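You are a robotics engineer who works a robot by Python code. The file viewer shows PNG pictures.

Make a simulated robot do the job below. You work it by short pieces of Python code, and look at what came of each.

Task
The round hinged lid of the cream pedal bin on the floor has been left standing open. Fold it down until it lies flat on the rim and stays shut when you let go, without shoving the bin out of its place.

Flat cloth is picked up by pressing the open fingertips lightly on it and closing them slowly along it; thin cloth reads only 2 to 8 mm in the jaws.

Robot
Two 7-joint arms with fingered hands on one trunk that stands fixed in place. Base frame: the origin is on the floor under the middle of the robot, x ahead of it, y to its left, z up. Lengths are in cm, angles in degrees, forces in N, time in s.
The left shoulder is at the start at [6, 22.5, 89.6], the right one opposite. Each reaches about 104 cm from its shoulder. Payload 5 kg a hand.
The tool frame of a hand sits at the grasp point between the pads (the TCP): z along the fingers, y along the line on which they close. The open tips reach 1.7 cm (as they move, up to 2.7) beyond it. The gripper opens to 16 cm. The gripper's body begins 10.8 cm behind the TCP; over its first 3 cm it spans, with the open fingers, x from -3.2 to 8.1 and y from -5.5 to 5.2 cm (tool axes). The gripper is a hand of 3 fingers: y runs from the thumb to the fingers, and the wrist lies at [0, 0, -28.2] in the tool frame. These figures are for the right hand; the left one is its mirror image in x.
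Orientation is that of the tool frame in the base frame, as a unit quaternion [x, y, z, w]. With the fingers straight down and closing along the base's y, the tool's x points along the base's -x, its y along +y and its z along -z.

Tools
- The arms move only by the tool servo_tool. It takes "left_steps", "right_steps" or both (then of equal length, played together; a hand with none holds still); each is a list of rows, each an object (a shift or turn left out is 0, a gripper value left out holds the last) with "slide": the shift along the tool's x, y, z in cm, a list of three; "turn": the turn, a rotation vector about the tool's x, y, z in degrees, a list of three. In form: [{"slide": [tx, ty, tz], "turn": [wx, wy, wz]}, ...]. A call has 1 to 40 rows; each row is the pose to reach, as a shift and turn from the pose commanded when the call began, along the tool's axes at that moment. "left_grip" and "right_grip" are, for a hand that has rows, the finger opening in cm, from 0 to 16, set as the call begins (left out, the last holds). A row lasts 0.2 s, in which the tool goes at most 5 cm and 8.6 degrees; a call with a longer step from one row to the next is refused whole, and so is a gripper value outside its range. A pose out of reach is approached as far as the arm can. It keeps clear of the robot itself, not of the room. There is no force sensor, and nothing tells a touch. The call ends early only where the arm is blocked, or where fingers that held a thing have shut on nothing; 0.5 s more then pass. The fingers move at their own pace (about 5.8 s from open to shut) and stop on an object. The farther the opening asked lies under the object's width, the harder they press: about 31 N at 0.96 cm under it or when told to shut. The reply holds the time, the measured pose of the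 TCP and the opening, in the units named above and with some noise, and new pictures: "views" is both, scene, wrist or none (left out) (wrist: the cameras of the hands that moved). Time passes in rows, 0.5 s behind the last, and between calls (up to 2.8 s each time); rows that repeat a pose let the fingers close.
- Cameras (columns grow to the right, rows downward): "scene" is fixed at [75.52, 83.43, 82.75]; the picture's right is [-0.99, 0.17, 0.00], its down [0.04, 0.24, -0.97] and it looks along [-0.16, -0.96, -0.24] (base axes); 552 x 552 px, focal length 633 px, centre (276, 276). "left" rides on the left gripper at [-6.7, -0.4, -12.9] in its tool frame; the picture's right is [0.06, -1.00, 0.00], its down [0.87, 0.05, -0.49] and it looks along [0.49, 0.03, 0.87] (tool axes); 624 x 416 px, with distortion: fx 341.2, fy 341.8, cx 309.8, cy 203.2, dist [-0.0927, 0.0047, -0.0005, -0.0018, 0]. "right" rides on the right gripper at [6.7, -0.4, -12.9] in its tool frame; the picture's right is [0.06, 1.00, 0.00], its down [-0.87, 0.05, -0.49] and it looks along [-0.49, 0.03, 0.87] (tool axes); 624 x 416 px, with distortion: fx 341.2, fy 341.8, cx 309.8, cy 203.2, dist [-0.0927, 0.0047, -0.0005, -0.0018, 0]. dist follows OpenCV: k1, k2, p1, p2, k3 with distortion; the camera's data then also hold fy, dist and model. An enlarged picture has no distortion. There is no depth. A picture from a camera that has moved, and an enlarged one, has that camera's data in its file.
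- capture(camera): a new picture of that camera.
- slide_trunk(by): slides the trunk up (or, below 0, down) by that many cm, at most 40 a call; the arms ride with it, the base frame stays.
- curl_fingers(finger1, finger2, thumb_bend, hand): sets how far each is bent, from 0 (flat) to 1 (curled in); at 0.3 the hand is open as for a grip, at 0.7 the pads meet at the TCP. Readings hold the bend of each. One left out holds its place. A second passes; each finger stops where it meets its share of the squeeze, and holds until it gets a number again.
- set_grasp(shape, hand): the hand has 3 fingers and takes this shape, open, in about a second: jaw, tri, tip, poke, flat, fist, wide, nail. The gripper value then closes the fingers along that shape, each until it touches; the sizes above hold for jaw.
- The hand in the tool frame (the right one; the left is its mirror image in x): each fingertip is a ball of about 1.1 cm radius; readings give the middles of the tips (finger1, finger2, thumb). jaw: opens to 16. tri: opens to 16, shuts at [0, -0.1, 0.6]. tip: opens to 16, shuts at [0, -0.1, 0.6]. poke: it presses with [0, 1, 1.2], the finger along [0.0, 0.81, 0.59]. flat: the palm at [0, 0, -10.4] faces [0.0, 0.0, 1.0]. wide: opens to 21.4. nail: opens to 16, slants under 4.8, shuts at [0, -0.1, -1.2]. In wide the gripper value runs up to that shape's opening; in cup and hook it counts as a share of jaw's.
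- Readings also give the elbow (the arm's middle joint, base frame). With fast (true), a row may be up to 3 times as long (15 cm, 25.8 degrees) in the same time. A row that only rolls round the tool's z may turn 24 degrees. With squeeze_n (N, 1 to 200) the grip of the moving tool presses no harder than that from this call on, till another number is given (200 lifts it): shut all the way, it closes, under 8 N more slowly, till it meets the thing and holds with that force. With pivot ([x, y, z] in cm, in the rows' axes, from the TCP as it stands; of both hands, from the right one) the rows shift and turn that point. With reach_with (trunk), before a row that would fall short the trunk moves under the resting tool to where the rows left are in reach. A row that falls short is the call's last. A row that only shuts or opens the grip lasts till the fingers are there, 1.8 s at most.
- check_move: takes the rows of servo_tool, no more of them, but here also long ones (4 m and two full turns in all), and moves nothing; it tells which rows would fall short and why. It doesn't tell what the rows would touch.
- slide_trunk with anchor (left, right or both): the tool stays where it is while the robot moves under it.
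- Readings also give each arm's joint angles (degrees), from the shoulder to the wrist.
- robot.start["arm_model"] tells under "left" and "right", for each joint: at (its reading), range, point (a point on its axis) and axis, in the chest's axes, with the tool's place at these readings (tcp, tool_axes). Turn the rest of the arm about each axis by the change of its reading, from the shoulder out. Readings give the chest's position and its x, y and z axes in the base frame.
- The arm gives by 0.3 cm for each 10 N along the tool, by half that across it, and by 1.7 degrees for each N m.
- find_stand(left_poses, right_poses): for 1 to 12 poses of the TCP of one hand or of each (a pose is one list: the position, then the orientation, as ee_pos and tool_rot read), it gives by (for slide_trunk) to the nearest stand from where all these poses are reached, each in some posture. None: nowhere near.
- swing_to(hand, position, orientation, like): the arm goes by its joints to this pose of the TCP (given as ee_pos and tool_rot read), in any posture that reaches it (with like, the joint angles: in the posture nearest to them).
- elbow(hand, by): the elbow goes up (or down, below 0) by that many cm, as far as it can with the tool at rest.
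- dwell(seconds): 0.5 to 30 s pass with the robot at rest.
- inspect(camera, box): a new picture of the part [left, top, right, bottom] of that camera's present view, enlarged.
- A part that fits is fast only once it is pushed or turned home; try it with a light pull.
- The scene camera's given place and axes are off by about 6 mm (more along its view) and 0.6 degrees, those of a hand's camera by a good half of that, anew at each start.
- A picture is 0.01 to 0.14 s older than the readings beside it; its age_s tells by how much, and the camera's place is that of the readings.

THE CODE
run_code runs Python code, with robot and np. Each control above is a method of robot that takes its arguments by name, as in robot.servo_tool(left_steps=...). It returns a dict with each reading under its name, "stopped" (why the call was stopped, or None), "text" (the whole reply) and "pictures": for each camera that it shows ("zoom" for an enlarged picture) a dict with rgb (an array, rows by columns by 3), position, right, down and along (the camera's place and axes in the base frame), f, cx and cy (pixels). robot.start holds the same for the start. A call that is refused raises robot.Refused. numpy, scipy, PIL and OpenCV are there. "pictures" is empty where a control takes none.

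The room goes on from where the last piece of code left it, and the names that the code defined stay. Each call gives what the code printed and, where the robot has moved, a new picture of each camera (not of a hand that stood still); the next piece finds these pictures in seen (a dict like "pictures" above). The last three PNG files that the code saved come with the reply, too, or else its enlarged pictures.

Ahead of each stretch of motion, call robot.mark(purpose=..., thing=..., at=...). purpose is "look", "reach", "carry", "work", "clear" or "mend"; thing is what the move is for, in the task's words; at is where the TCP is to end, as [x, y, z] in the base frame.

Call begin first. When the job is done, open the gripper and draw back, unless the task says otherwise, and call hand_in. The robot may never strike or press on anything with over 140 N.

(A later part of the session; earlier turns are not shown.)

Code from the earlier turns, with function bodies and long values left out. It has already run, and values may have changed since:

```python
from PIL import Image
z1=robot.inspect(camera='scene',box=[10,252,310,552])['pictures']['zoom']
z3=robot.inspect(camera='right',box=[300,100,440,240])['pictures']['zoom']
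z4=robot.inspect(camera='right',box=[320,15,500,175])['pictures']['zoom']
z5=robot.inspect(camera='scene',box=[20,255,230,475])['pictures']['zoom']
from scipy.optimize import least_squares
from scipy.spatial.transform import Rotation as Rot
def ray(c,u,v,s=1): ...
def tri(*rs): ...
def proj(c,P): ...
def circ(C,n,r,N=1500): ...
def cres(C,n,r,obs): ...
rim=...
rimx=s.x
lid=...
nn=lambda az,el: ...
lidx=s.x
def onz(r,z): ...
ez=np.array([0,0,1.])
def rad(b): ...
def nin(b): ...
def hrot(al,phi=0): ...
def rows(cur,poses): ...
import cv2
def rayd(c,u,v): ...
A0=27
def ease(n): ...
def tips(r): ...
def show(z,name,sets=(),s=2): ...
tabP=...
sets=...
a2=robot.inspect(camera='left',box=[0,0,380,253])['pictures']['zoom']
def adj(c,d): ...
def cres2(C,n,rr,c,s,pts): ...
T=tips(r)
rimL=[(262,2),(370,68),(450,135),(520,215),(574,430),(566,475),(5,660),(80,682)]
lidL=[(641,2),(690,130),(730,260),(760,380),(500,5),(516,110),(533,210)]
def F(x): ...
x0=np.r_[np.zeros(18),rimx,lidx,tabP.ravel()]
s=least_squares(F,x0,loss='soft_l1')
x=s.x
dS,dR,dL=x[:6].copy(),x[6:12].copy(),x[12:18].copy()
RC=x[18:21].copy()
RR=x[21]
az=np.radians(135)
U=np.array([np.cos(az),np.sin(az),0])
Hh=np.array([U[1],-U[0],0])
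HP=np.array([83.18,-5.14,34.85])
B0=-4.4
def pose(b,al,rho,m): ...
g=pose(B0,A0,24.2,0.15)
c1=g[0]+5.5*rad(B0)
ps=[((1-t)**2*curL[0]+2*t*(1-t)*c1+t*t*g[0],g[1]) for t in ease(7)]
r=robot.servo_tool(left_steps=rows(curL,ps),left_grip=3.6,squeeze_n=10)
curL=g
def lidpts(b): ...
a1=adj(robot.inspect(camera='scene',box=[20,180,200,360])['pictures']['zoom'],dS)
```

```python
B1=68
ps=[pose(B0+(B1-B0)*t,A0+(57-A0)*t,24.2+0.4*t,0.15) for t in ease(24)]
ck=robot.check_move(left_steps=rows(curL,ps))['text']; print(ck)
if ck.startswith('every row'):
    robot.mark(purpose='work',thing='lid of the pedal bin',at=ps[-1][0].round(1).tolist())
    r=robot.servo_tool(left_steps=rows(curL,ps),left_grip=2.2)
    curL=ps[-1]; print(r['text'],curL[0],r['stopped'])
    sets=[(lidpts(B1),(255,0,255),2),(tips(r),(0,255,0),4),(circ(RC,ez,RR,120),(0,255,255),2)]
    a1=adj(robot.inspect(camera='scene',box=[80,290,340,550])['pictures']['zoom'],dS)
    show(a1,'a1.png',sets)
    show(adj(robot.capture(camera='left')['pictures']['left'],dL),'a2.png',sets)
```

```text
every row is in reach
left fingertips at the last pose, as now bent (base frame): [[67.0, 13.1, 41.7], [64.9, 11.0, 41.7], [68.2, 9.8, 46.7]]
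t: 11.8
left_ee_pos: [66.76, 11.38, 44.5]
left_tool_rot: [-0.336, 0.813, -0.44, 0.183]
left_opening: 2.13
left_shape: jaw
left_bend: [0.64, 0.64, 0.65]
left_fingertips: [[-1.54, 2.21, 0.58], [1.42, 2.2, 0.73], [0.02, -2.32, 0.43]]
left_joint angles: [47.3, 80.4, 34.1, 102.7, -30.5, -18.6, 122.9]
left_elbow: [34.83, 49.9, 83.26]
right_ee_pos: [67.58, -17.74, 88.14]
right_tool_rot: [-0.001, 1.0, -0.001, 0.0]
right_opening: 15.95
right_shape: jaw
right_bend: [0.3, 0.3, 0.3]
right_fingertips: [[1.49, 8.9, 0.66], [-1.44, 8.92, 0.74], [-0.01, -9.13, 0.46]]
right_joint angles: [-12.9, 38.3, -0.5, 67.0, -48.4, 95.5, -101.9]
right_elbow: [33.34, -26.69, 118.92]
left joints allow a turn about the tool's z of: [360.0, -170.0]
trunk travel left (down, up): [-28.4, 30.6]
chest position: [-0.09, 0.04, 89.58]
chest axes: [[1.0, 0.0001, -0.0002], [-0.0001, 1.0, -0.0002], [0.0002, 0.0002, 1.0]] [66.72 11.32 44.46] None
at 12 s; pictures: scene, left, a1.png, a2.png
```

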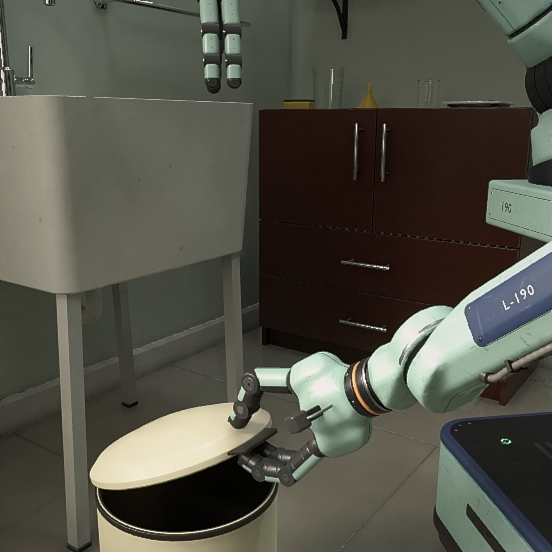

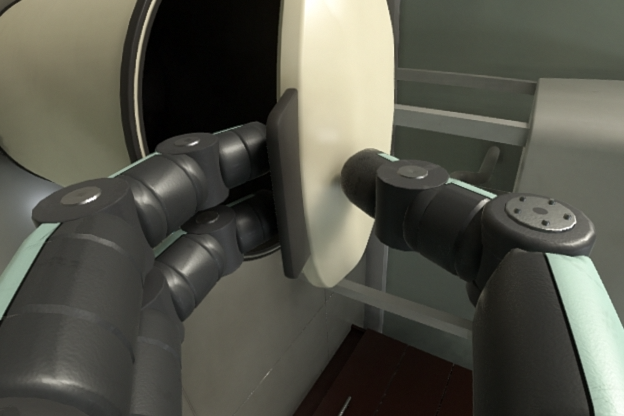

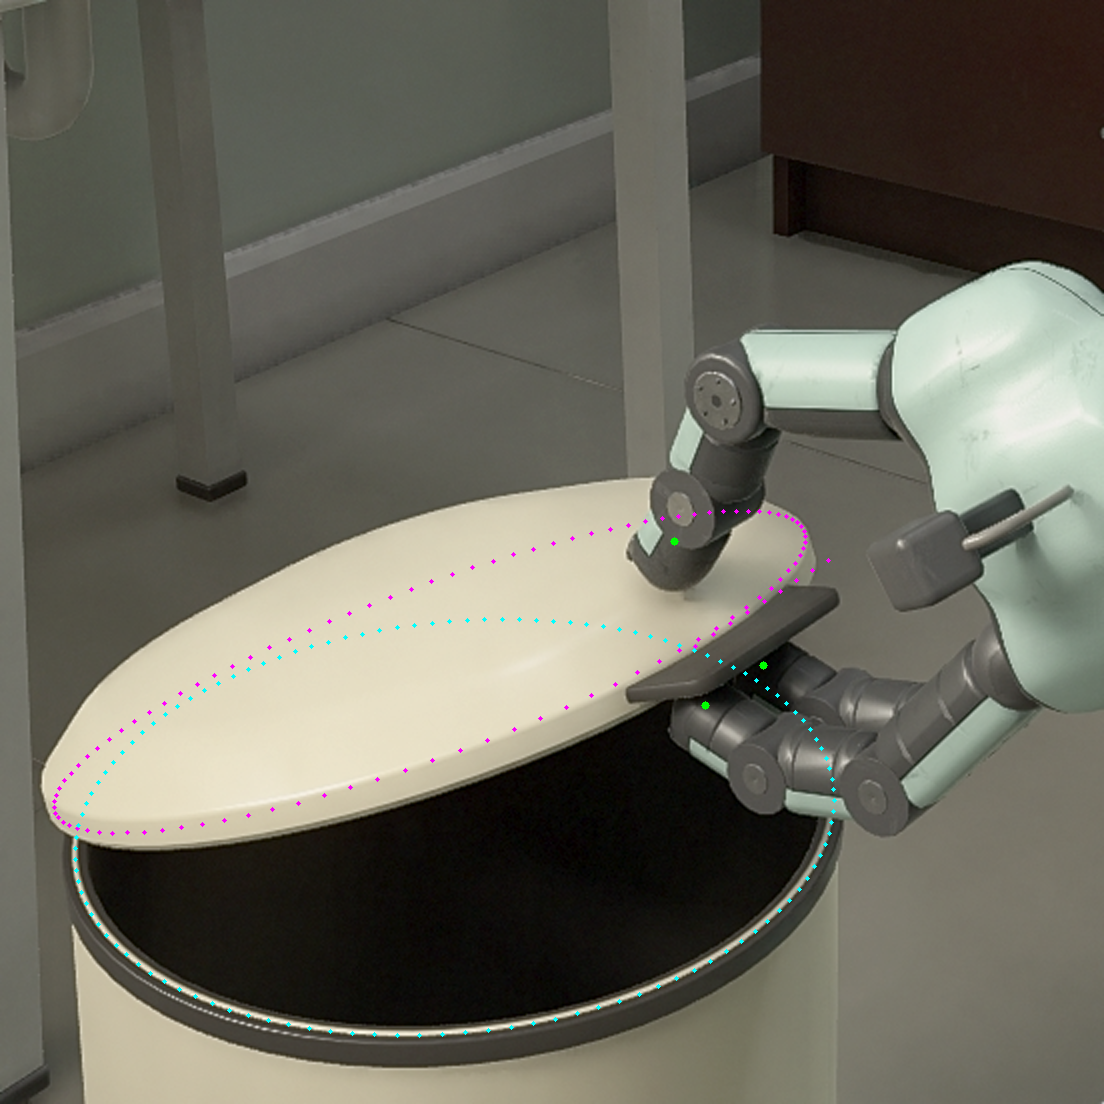

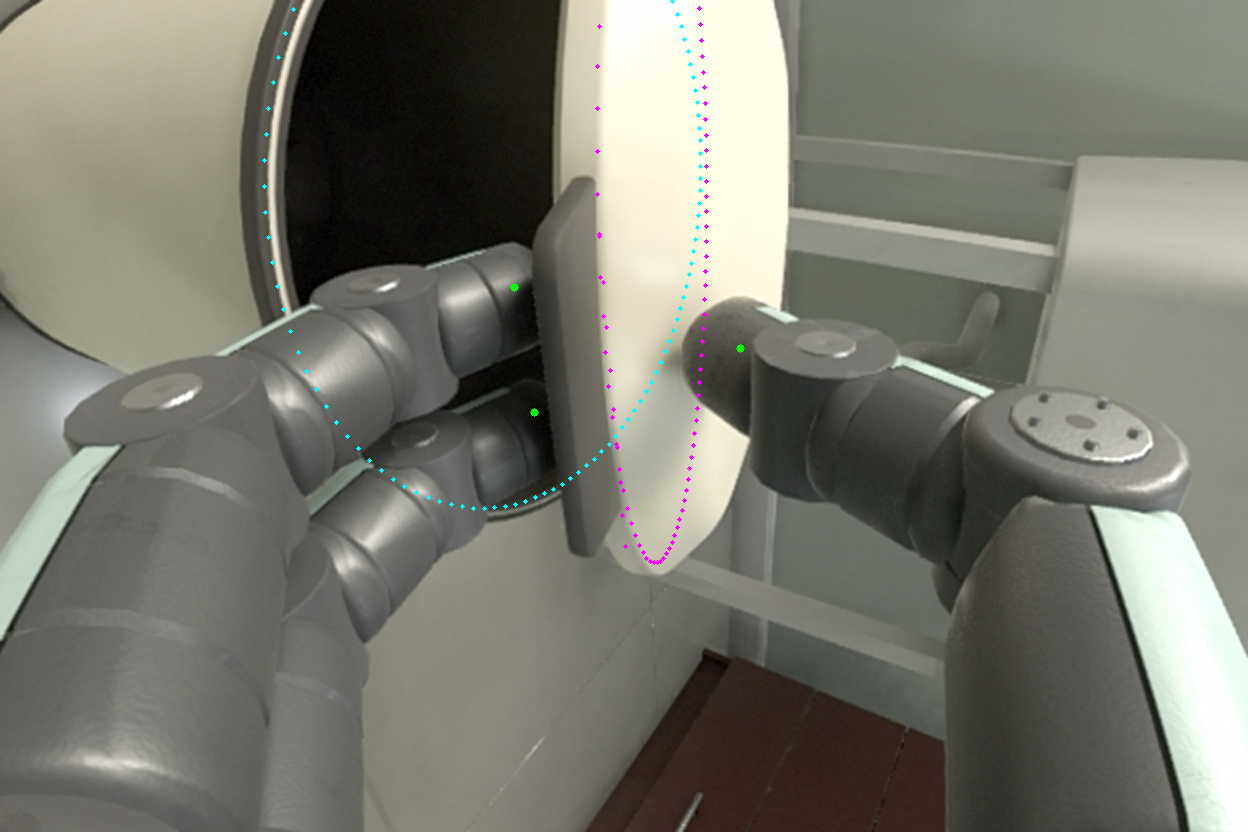

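```python
def sm(t): t=np.clip(t,0,1); return t*t*(3-2*t)
ps=[pose(B1+(90-B1)*t,57+7*t,24.6+1.3*sm(t/0.6),0.15+0.25*t) for t in ease(12)]
for p,R in ps:
    f=p+R.apply([1.5,2.2,0.62]); print(round(np.linalg.norm((f-RC)[:2]),2),round(f[2],2),end=' | ')
ck=robot.check_move(left_steps=rows(curL,ps))['text']; print(ck)
if ck.startswith('every row'):
    robot.mark(purpose='work',thing='lid of the pedal bin',at=ps[-1][0].round(1).tolist())
    r=robot.servo_tool(left_steps=rows(curL,ps))
    curL=ps[-1]; print(r['text'],curL[0],r['stopped'])
    sets=[(circ(RC,ez,RR,60),(0,255,255),1)]
    a1=adj(robot.inspect(camera='scene',box=[85,322,315,552])['pictures']['zoom'],dS)
    show(a1,'a1.png',sets)
    show(robot.inspect(camera='left',box=[120,20,510,280])['pictures']['zoom'],'a2.png')
```

```text
11.52 42.11 | 11.73 41.65 | 12.12 40.98 | 12.67 40.14 | 13.3 39.16 | 13.84 38.05 | 14.11 36.87 | 14.24 35.73 | 14.3 34.72 | 14.33 33.92 | 14.33 33.39 | 14.33 33.19 | every row is in reach
left fingertips at the last pose, as now bent (base frame): [[65.2, 14.9, 33.2], [63.2, 12.7, 33.1], [65.5, 12.5, 37.3]]
t: 14.5
left_ee_pos: [64.51, 13.71, 35.5]
left_tool_rot: [-0.324, 0.784, -0.488, 0.204]
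left_opening: 2.14
left_shape: jaw
left_bend: [0.64, 0.65, 0.65]
left_fingertips: [[-1.54, 2.21, 0.58], [1.53, 2.07, 0.54], [0.02, -2.32, 0.43]]
left_joint angles: [69.5, 105.5, 50.0, 90.3, -60.4, 1.7, 110.1]
left_elbow: [22.25, 50.86, 65.69]
right_ee_pos: [67.58, -17.75, 88.15]
right_tool_rot: [-0.001, 1.0, -0.001, 0.0]
right_opening: 15.95
right_shape: jaw
right_bend: [0.3, 0.3, 0.3]
right_fingertips: [[1.49, 8.9, 0.66], [-1.44, 8.92, 0.74], [-0.01, -9.13, 0.46]]
right_joint angles: [-12.9, 38.4, -0.5, 67.0, -48.4, 95.5, -101.9]
right_elbow: [33.34, -26.69, 118.92]
left joints allow a turn about the tool's z of: [300.0, -280.0]
trunk travel left (down, up): [-28.4, 30.6]
chest position: [-0.09, 0.03, 89.58]
chest axes: [[1.0, 0.0, -0.0001], [0.0, 1.0, 0.0], [0.0001, 0.0, 1.0]] [64.48 13.56 35.44] None
at 15 s; pictures: scene, left, a1.png, a2.png
```

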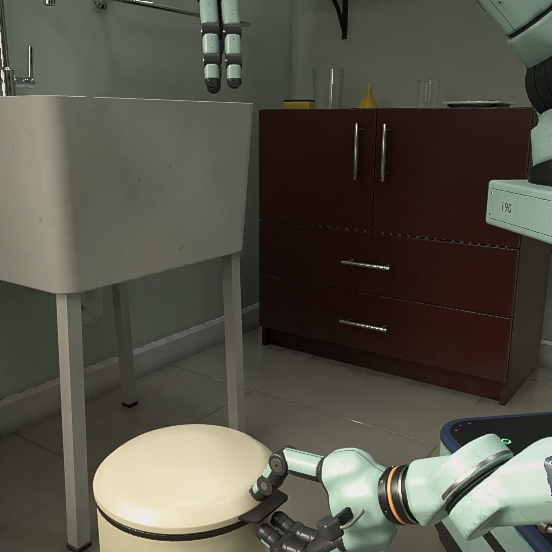

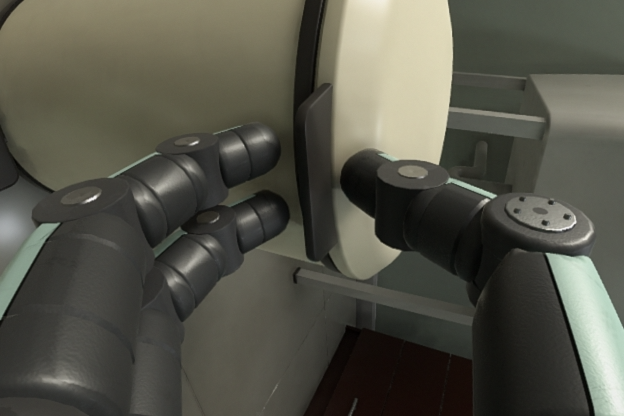

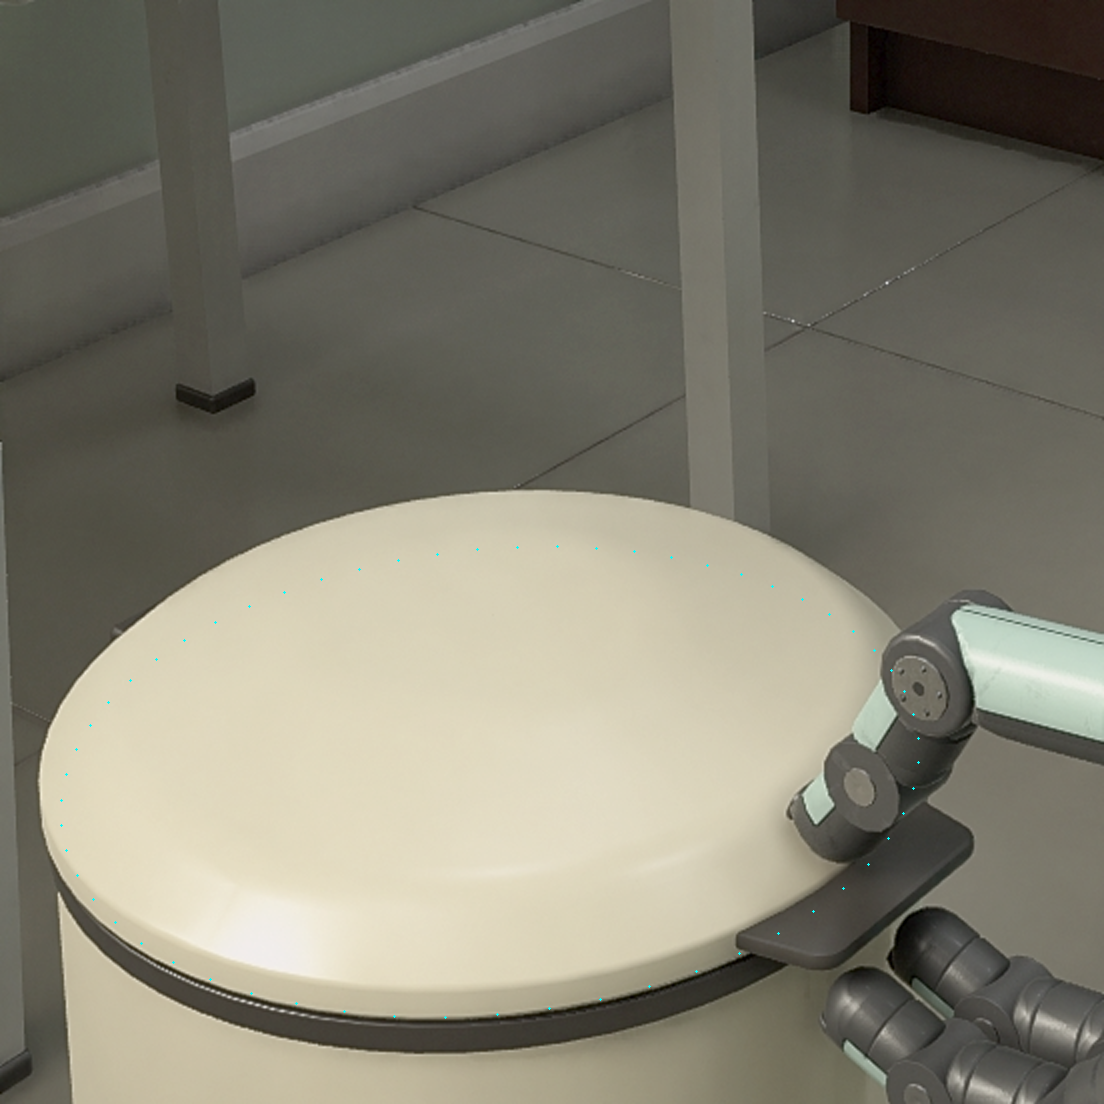

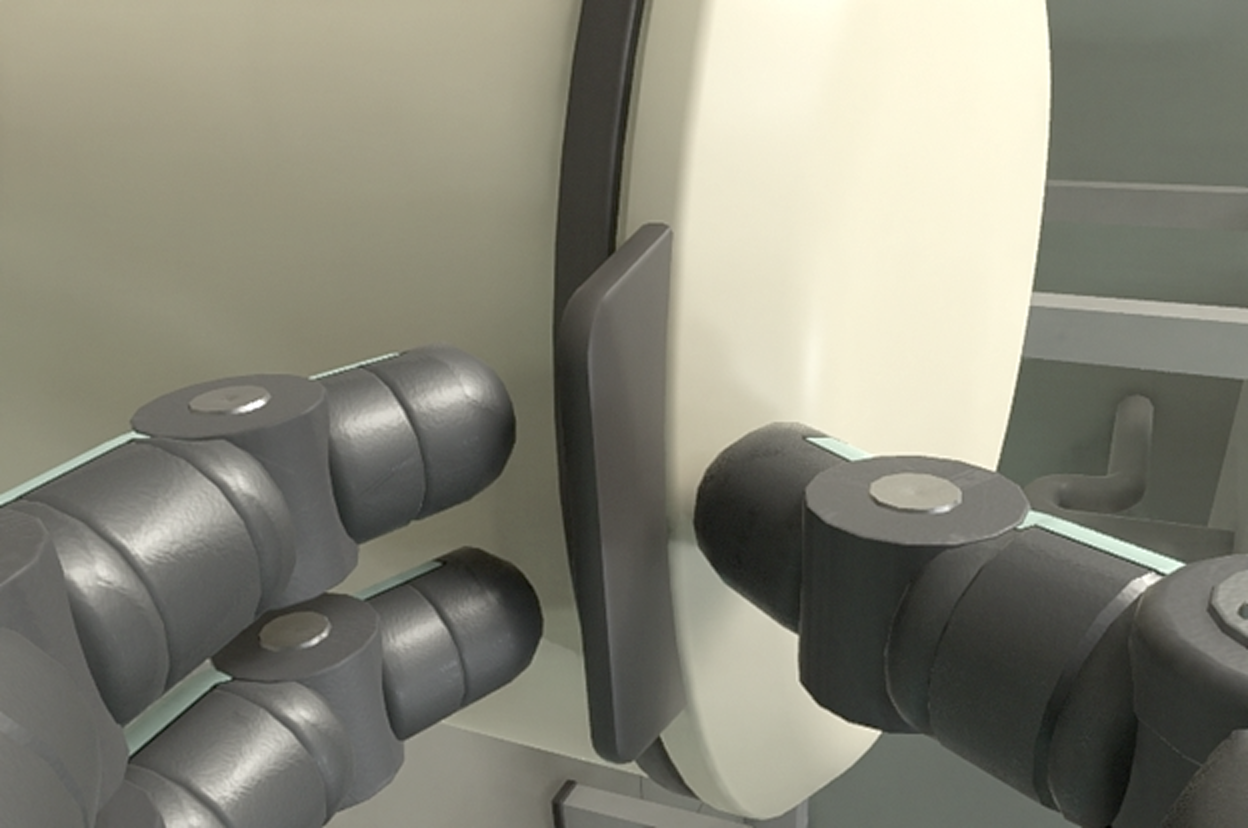

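```python
p0=curL[0]; c1=p0+9*U; p2=p0+11*U+14*ez
ps=[((1-t)**2*p0+2*t*(1-t)*c1+t*t*p2,curL[1]) for t in ease(14)]
ck=robot.check_move(left_steps=rows(curL,ps))['text']; print(ck)
if ck.startswith('every row'):
    robot.mark(purpose='clear',thing='lid of the pedal bin',at=p2.round(1).tolist())
    r=robot.servo_tool(left_steps=rows(curL,ps),left_grip=11)
    curL=ps[-1]; print(r['text'],curL[0],r['stopped'])
    show(robot.inspect(camera='scene',box=[10,252,310,552])['pictures']['zoom'],'a1.png')
    show(robot.inspect(camera='right',box=[320,15,500,175])['pictures']['zoom'],'a2.png')
```

```text
every row is in reach
left fingertips at the last pose, as now bent (base frame): [[57.5, 22.7, 47.2], [55.4, 20.5, 47.3], [57.7, 20.3, 51.3]]
t: 17.8
left_ee_pos: [56.56, 21.28, 49.46]
left_tool_rot: [-0.325, 0.784, -0.489, 0.204]
left_opening: 10.79
left_shape: jaw
left_bend: [0.43, 0.43, 0.44]
left_fingertips: [[-1.54, 6.47, 0.69], [1.54, 6.49, 0.7], [-0.01, -6.75, 0.56]]
left_joint angles: [78.0, 79.9, 46.4, 117.4, -53.8, -6.5, 119.7]
left_elbow: [17.31, 60.46, 80.19]
right_ee_pos: [67.57, -17.75, 88.13]
right_tool_rot: [-0.001, 1.0, -0.001, 0.0]
right_opening: 15.95
right_shape: jaw
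right_bend: [0.3, 0.3, 0.3]
right_fingertips: [[1.49, 8.9, 0.66], [-1.44, 8.92, 0.74], [-0.01, -9.13, 0.46]]
right_joint angles: [-12.9, 38.4, -0.5, 67.1, -48.4, 95.4, -101.9]
right_elbow: [33.34, -26.69, 118.92]
left joints allow a turn about the tool's z of: [360.0, -190.0]
trunk travel left (down, up): [-28.4, 30.6]
chest position: [-0.1, 0.04, 89.6]
chest axes: [[1.0, 0.0, 0.0], [0.0, 1.0, -0.0001], [0.0, 0.0001, 1.0]] [56.7  21.34 49.44] None
at 18 s; pictures: scene, left, a1.png, a2.png
```

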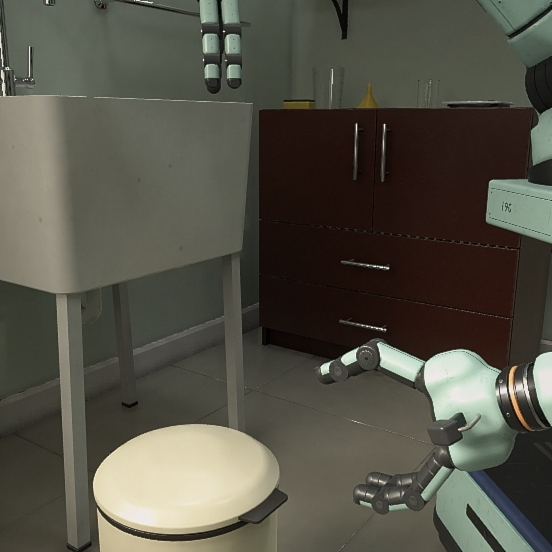

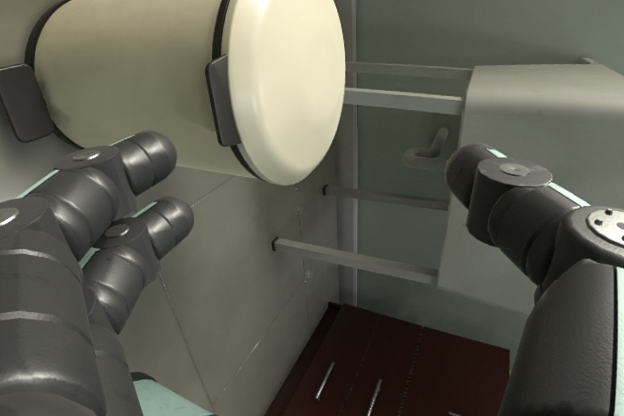

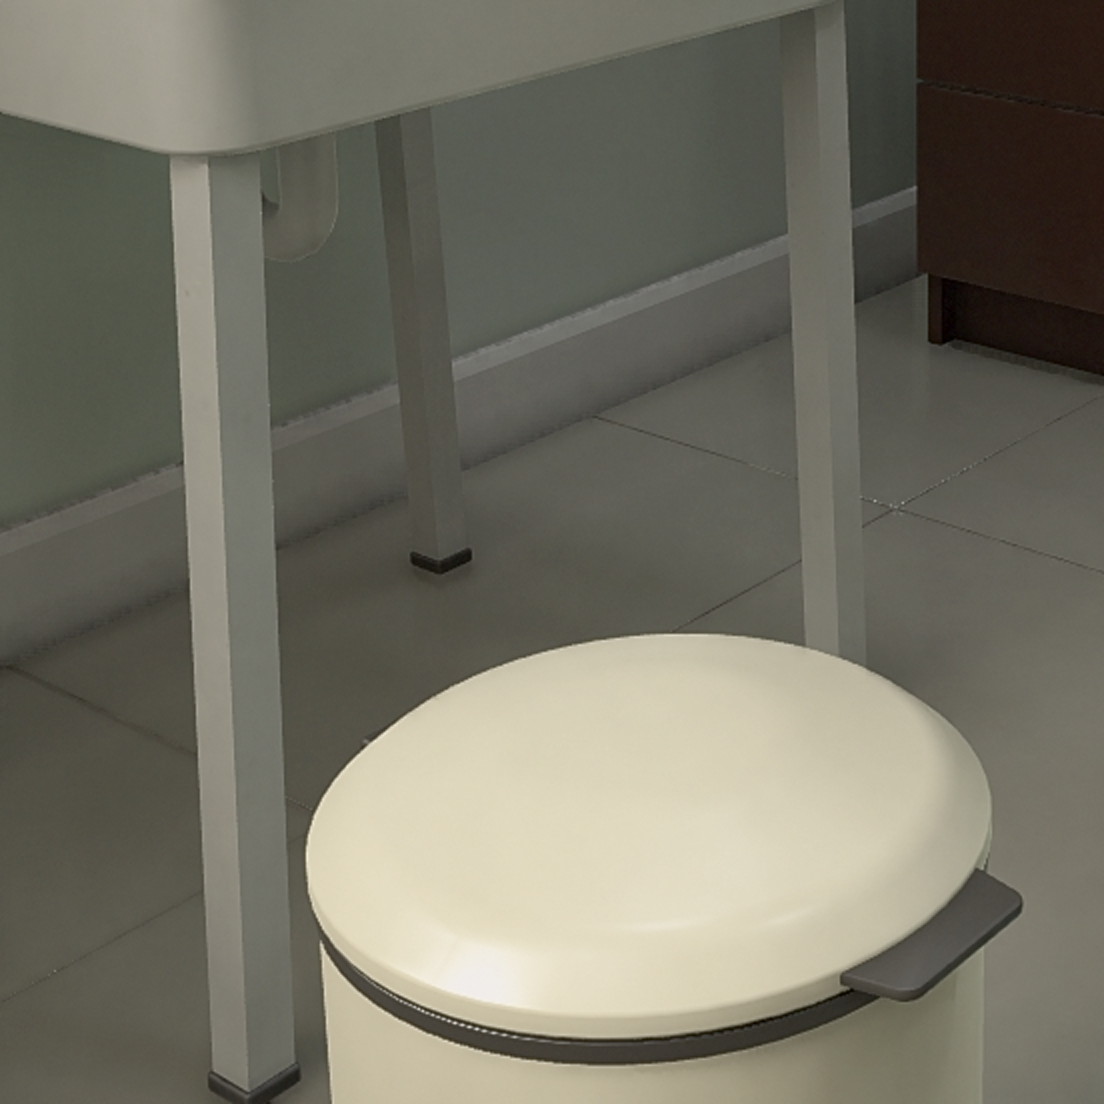

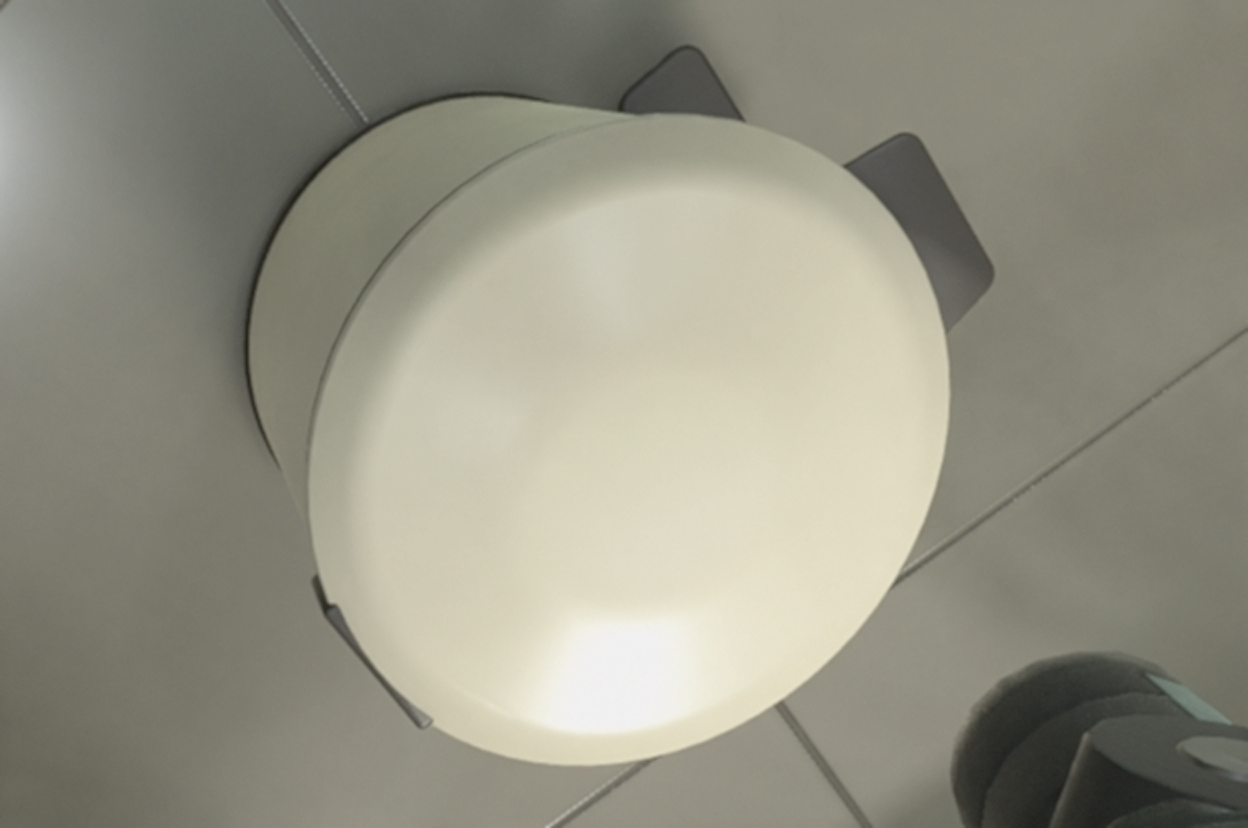

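Request:
hand_in()

```text
Handed in.
```

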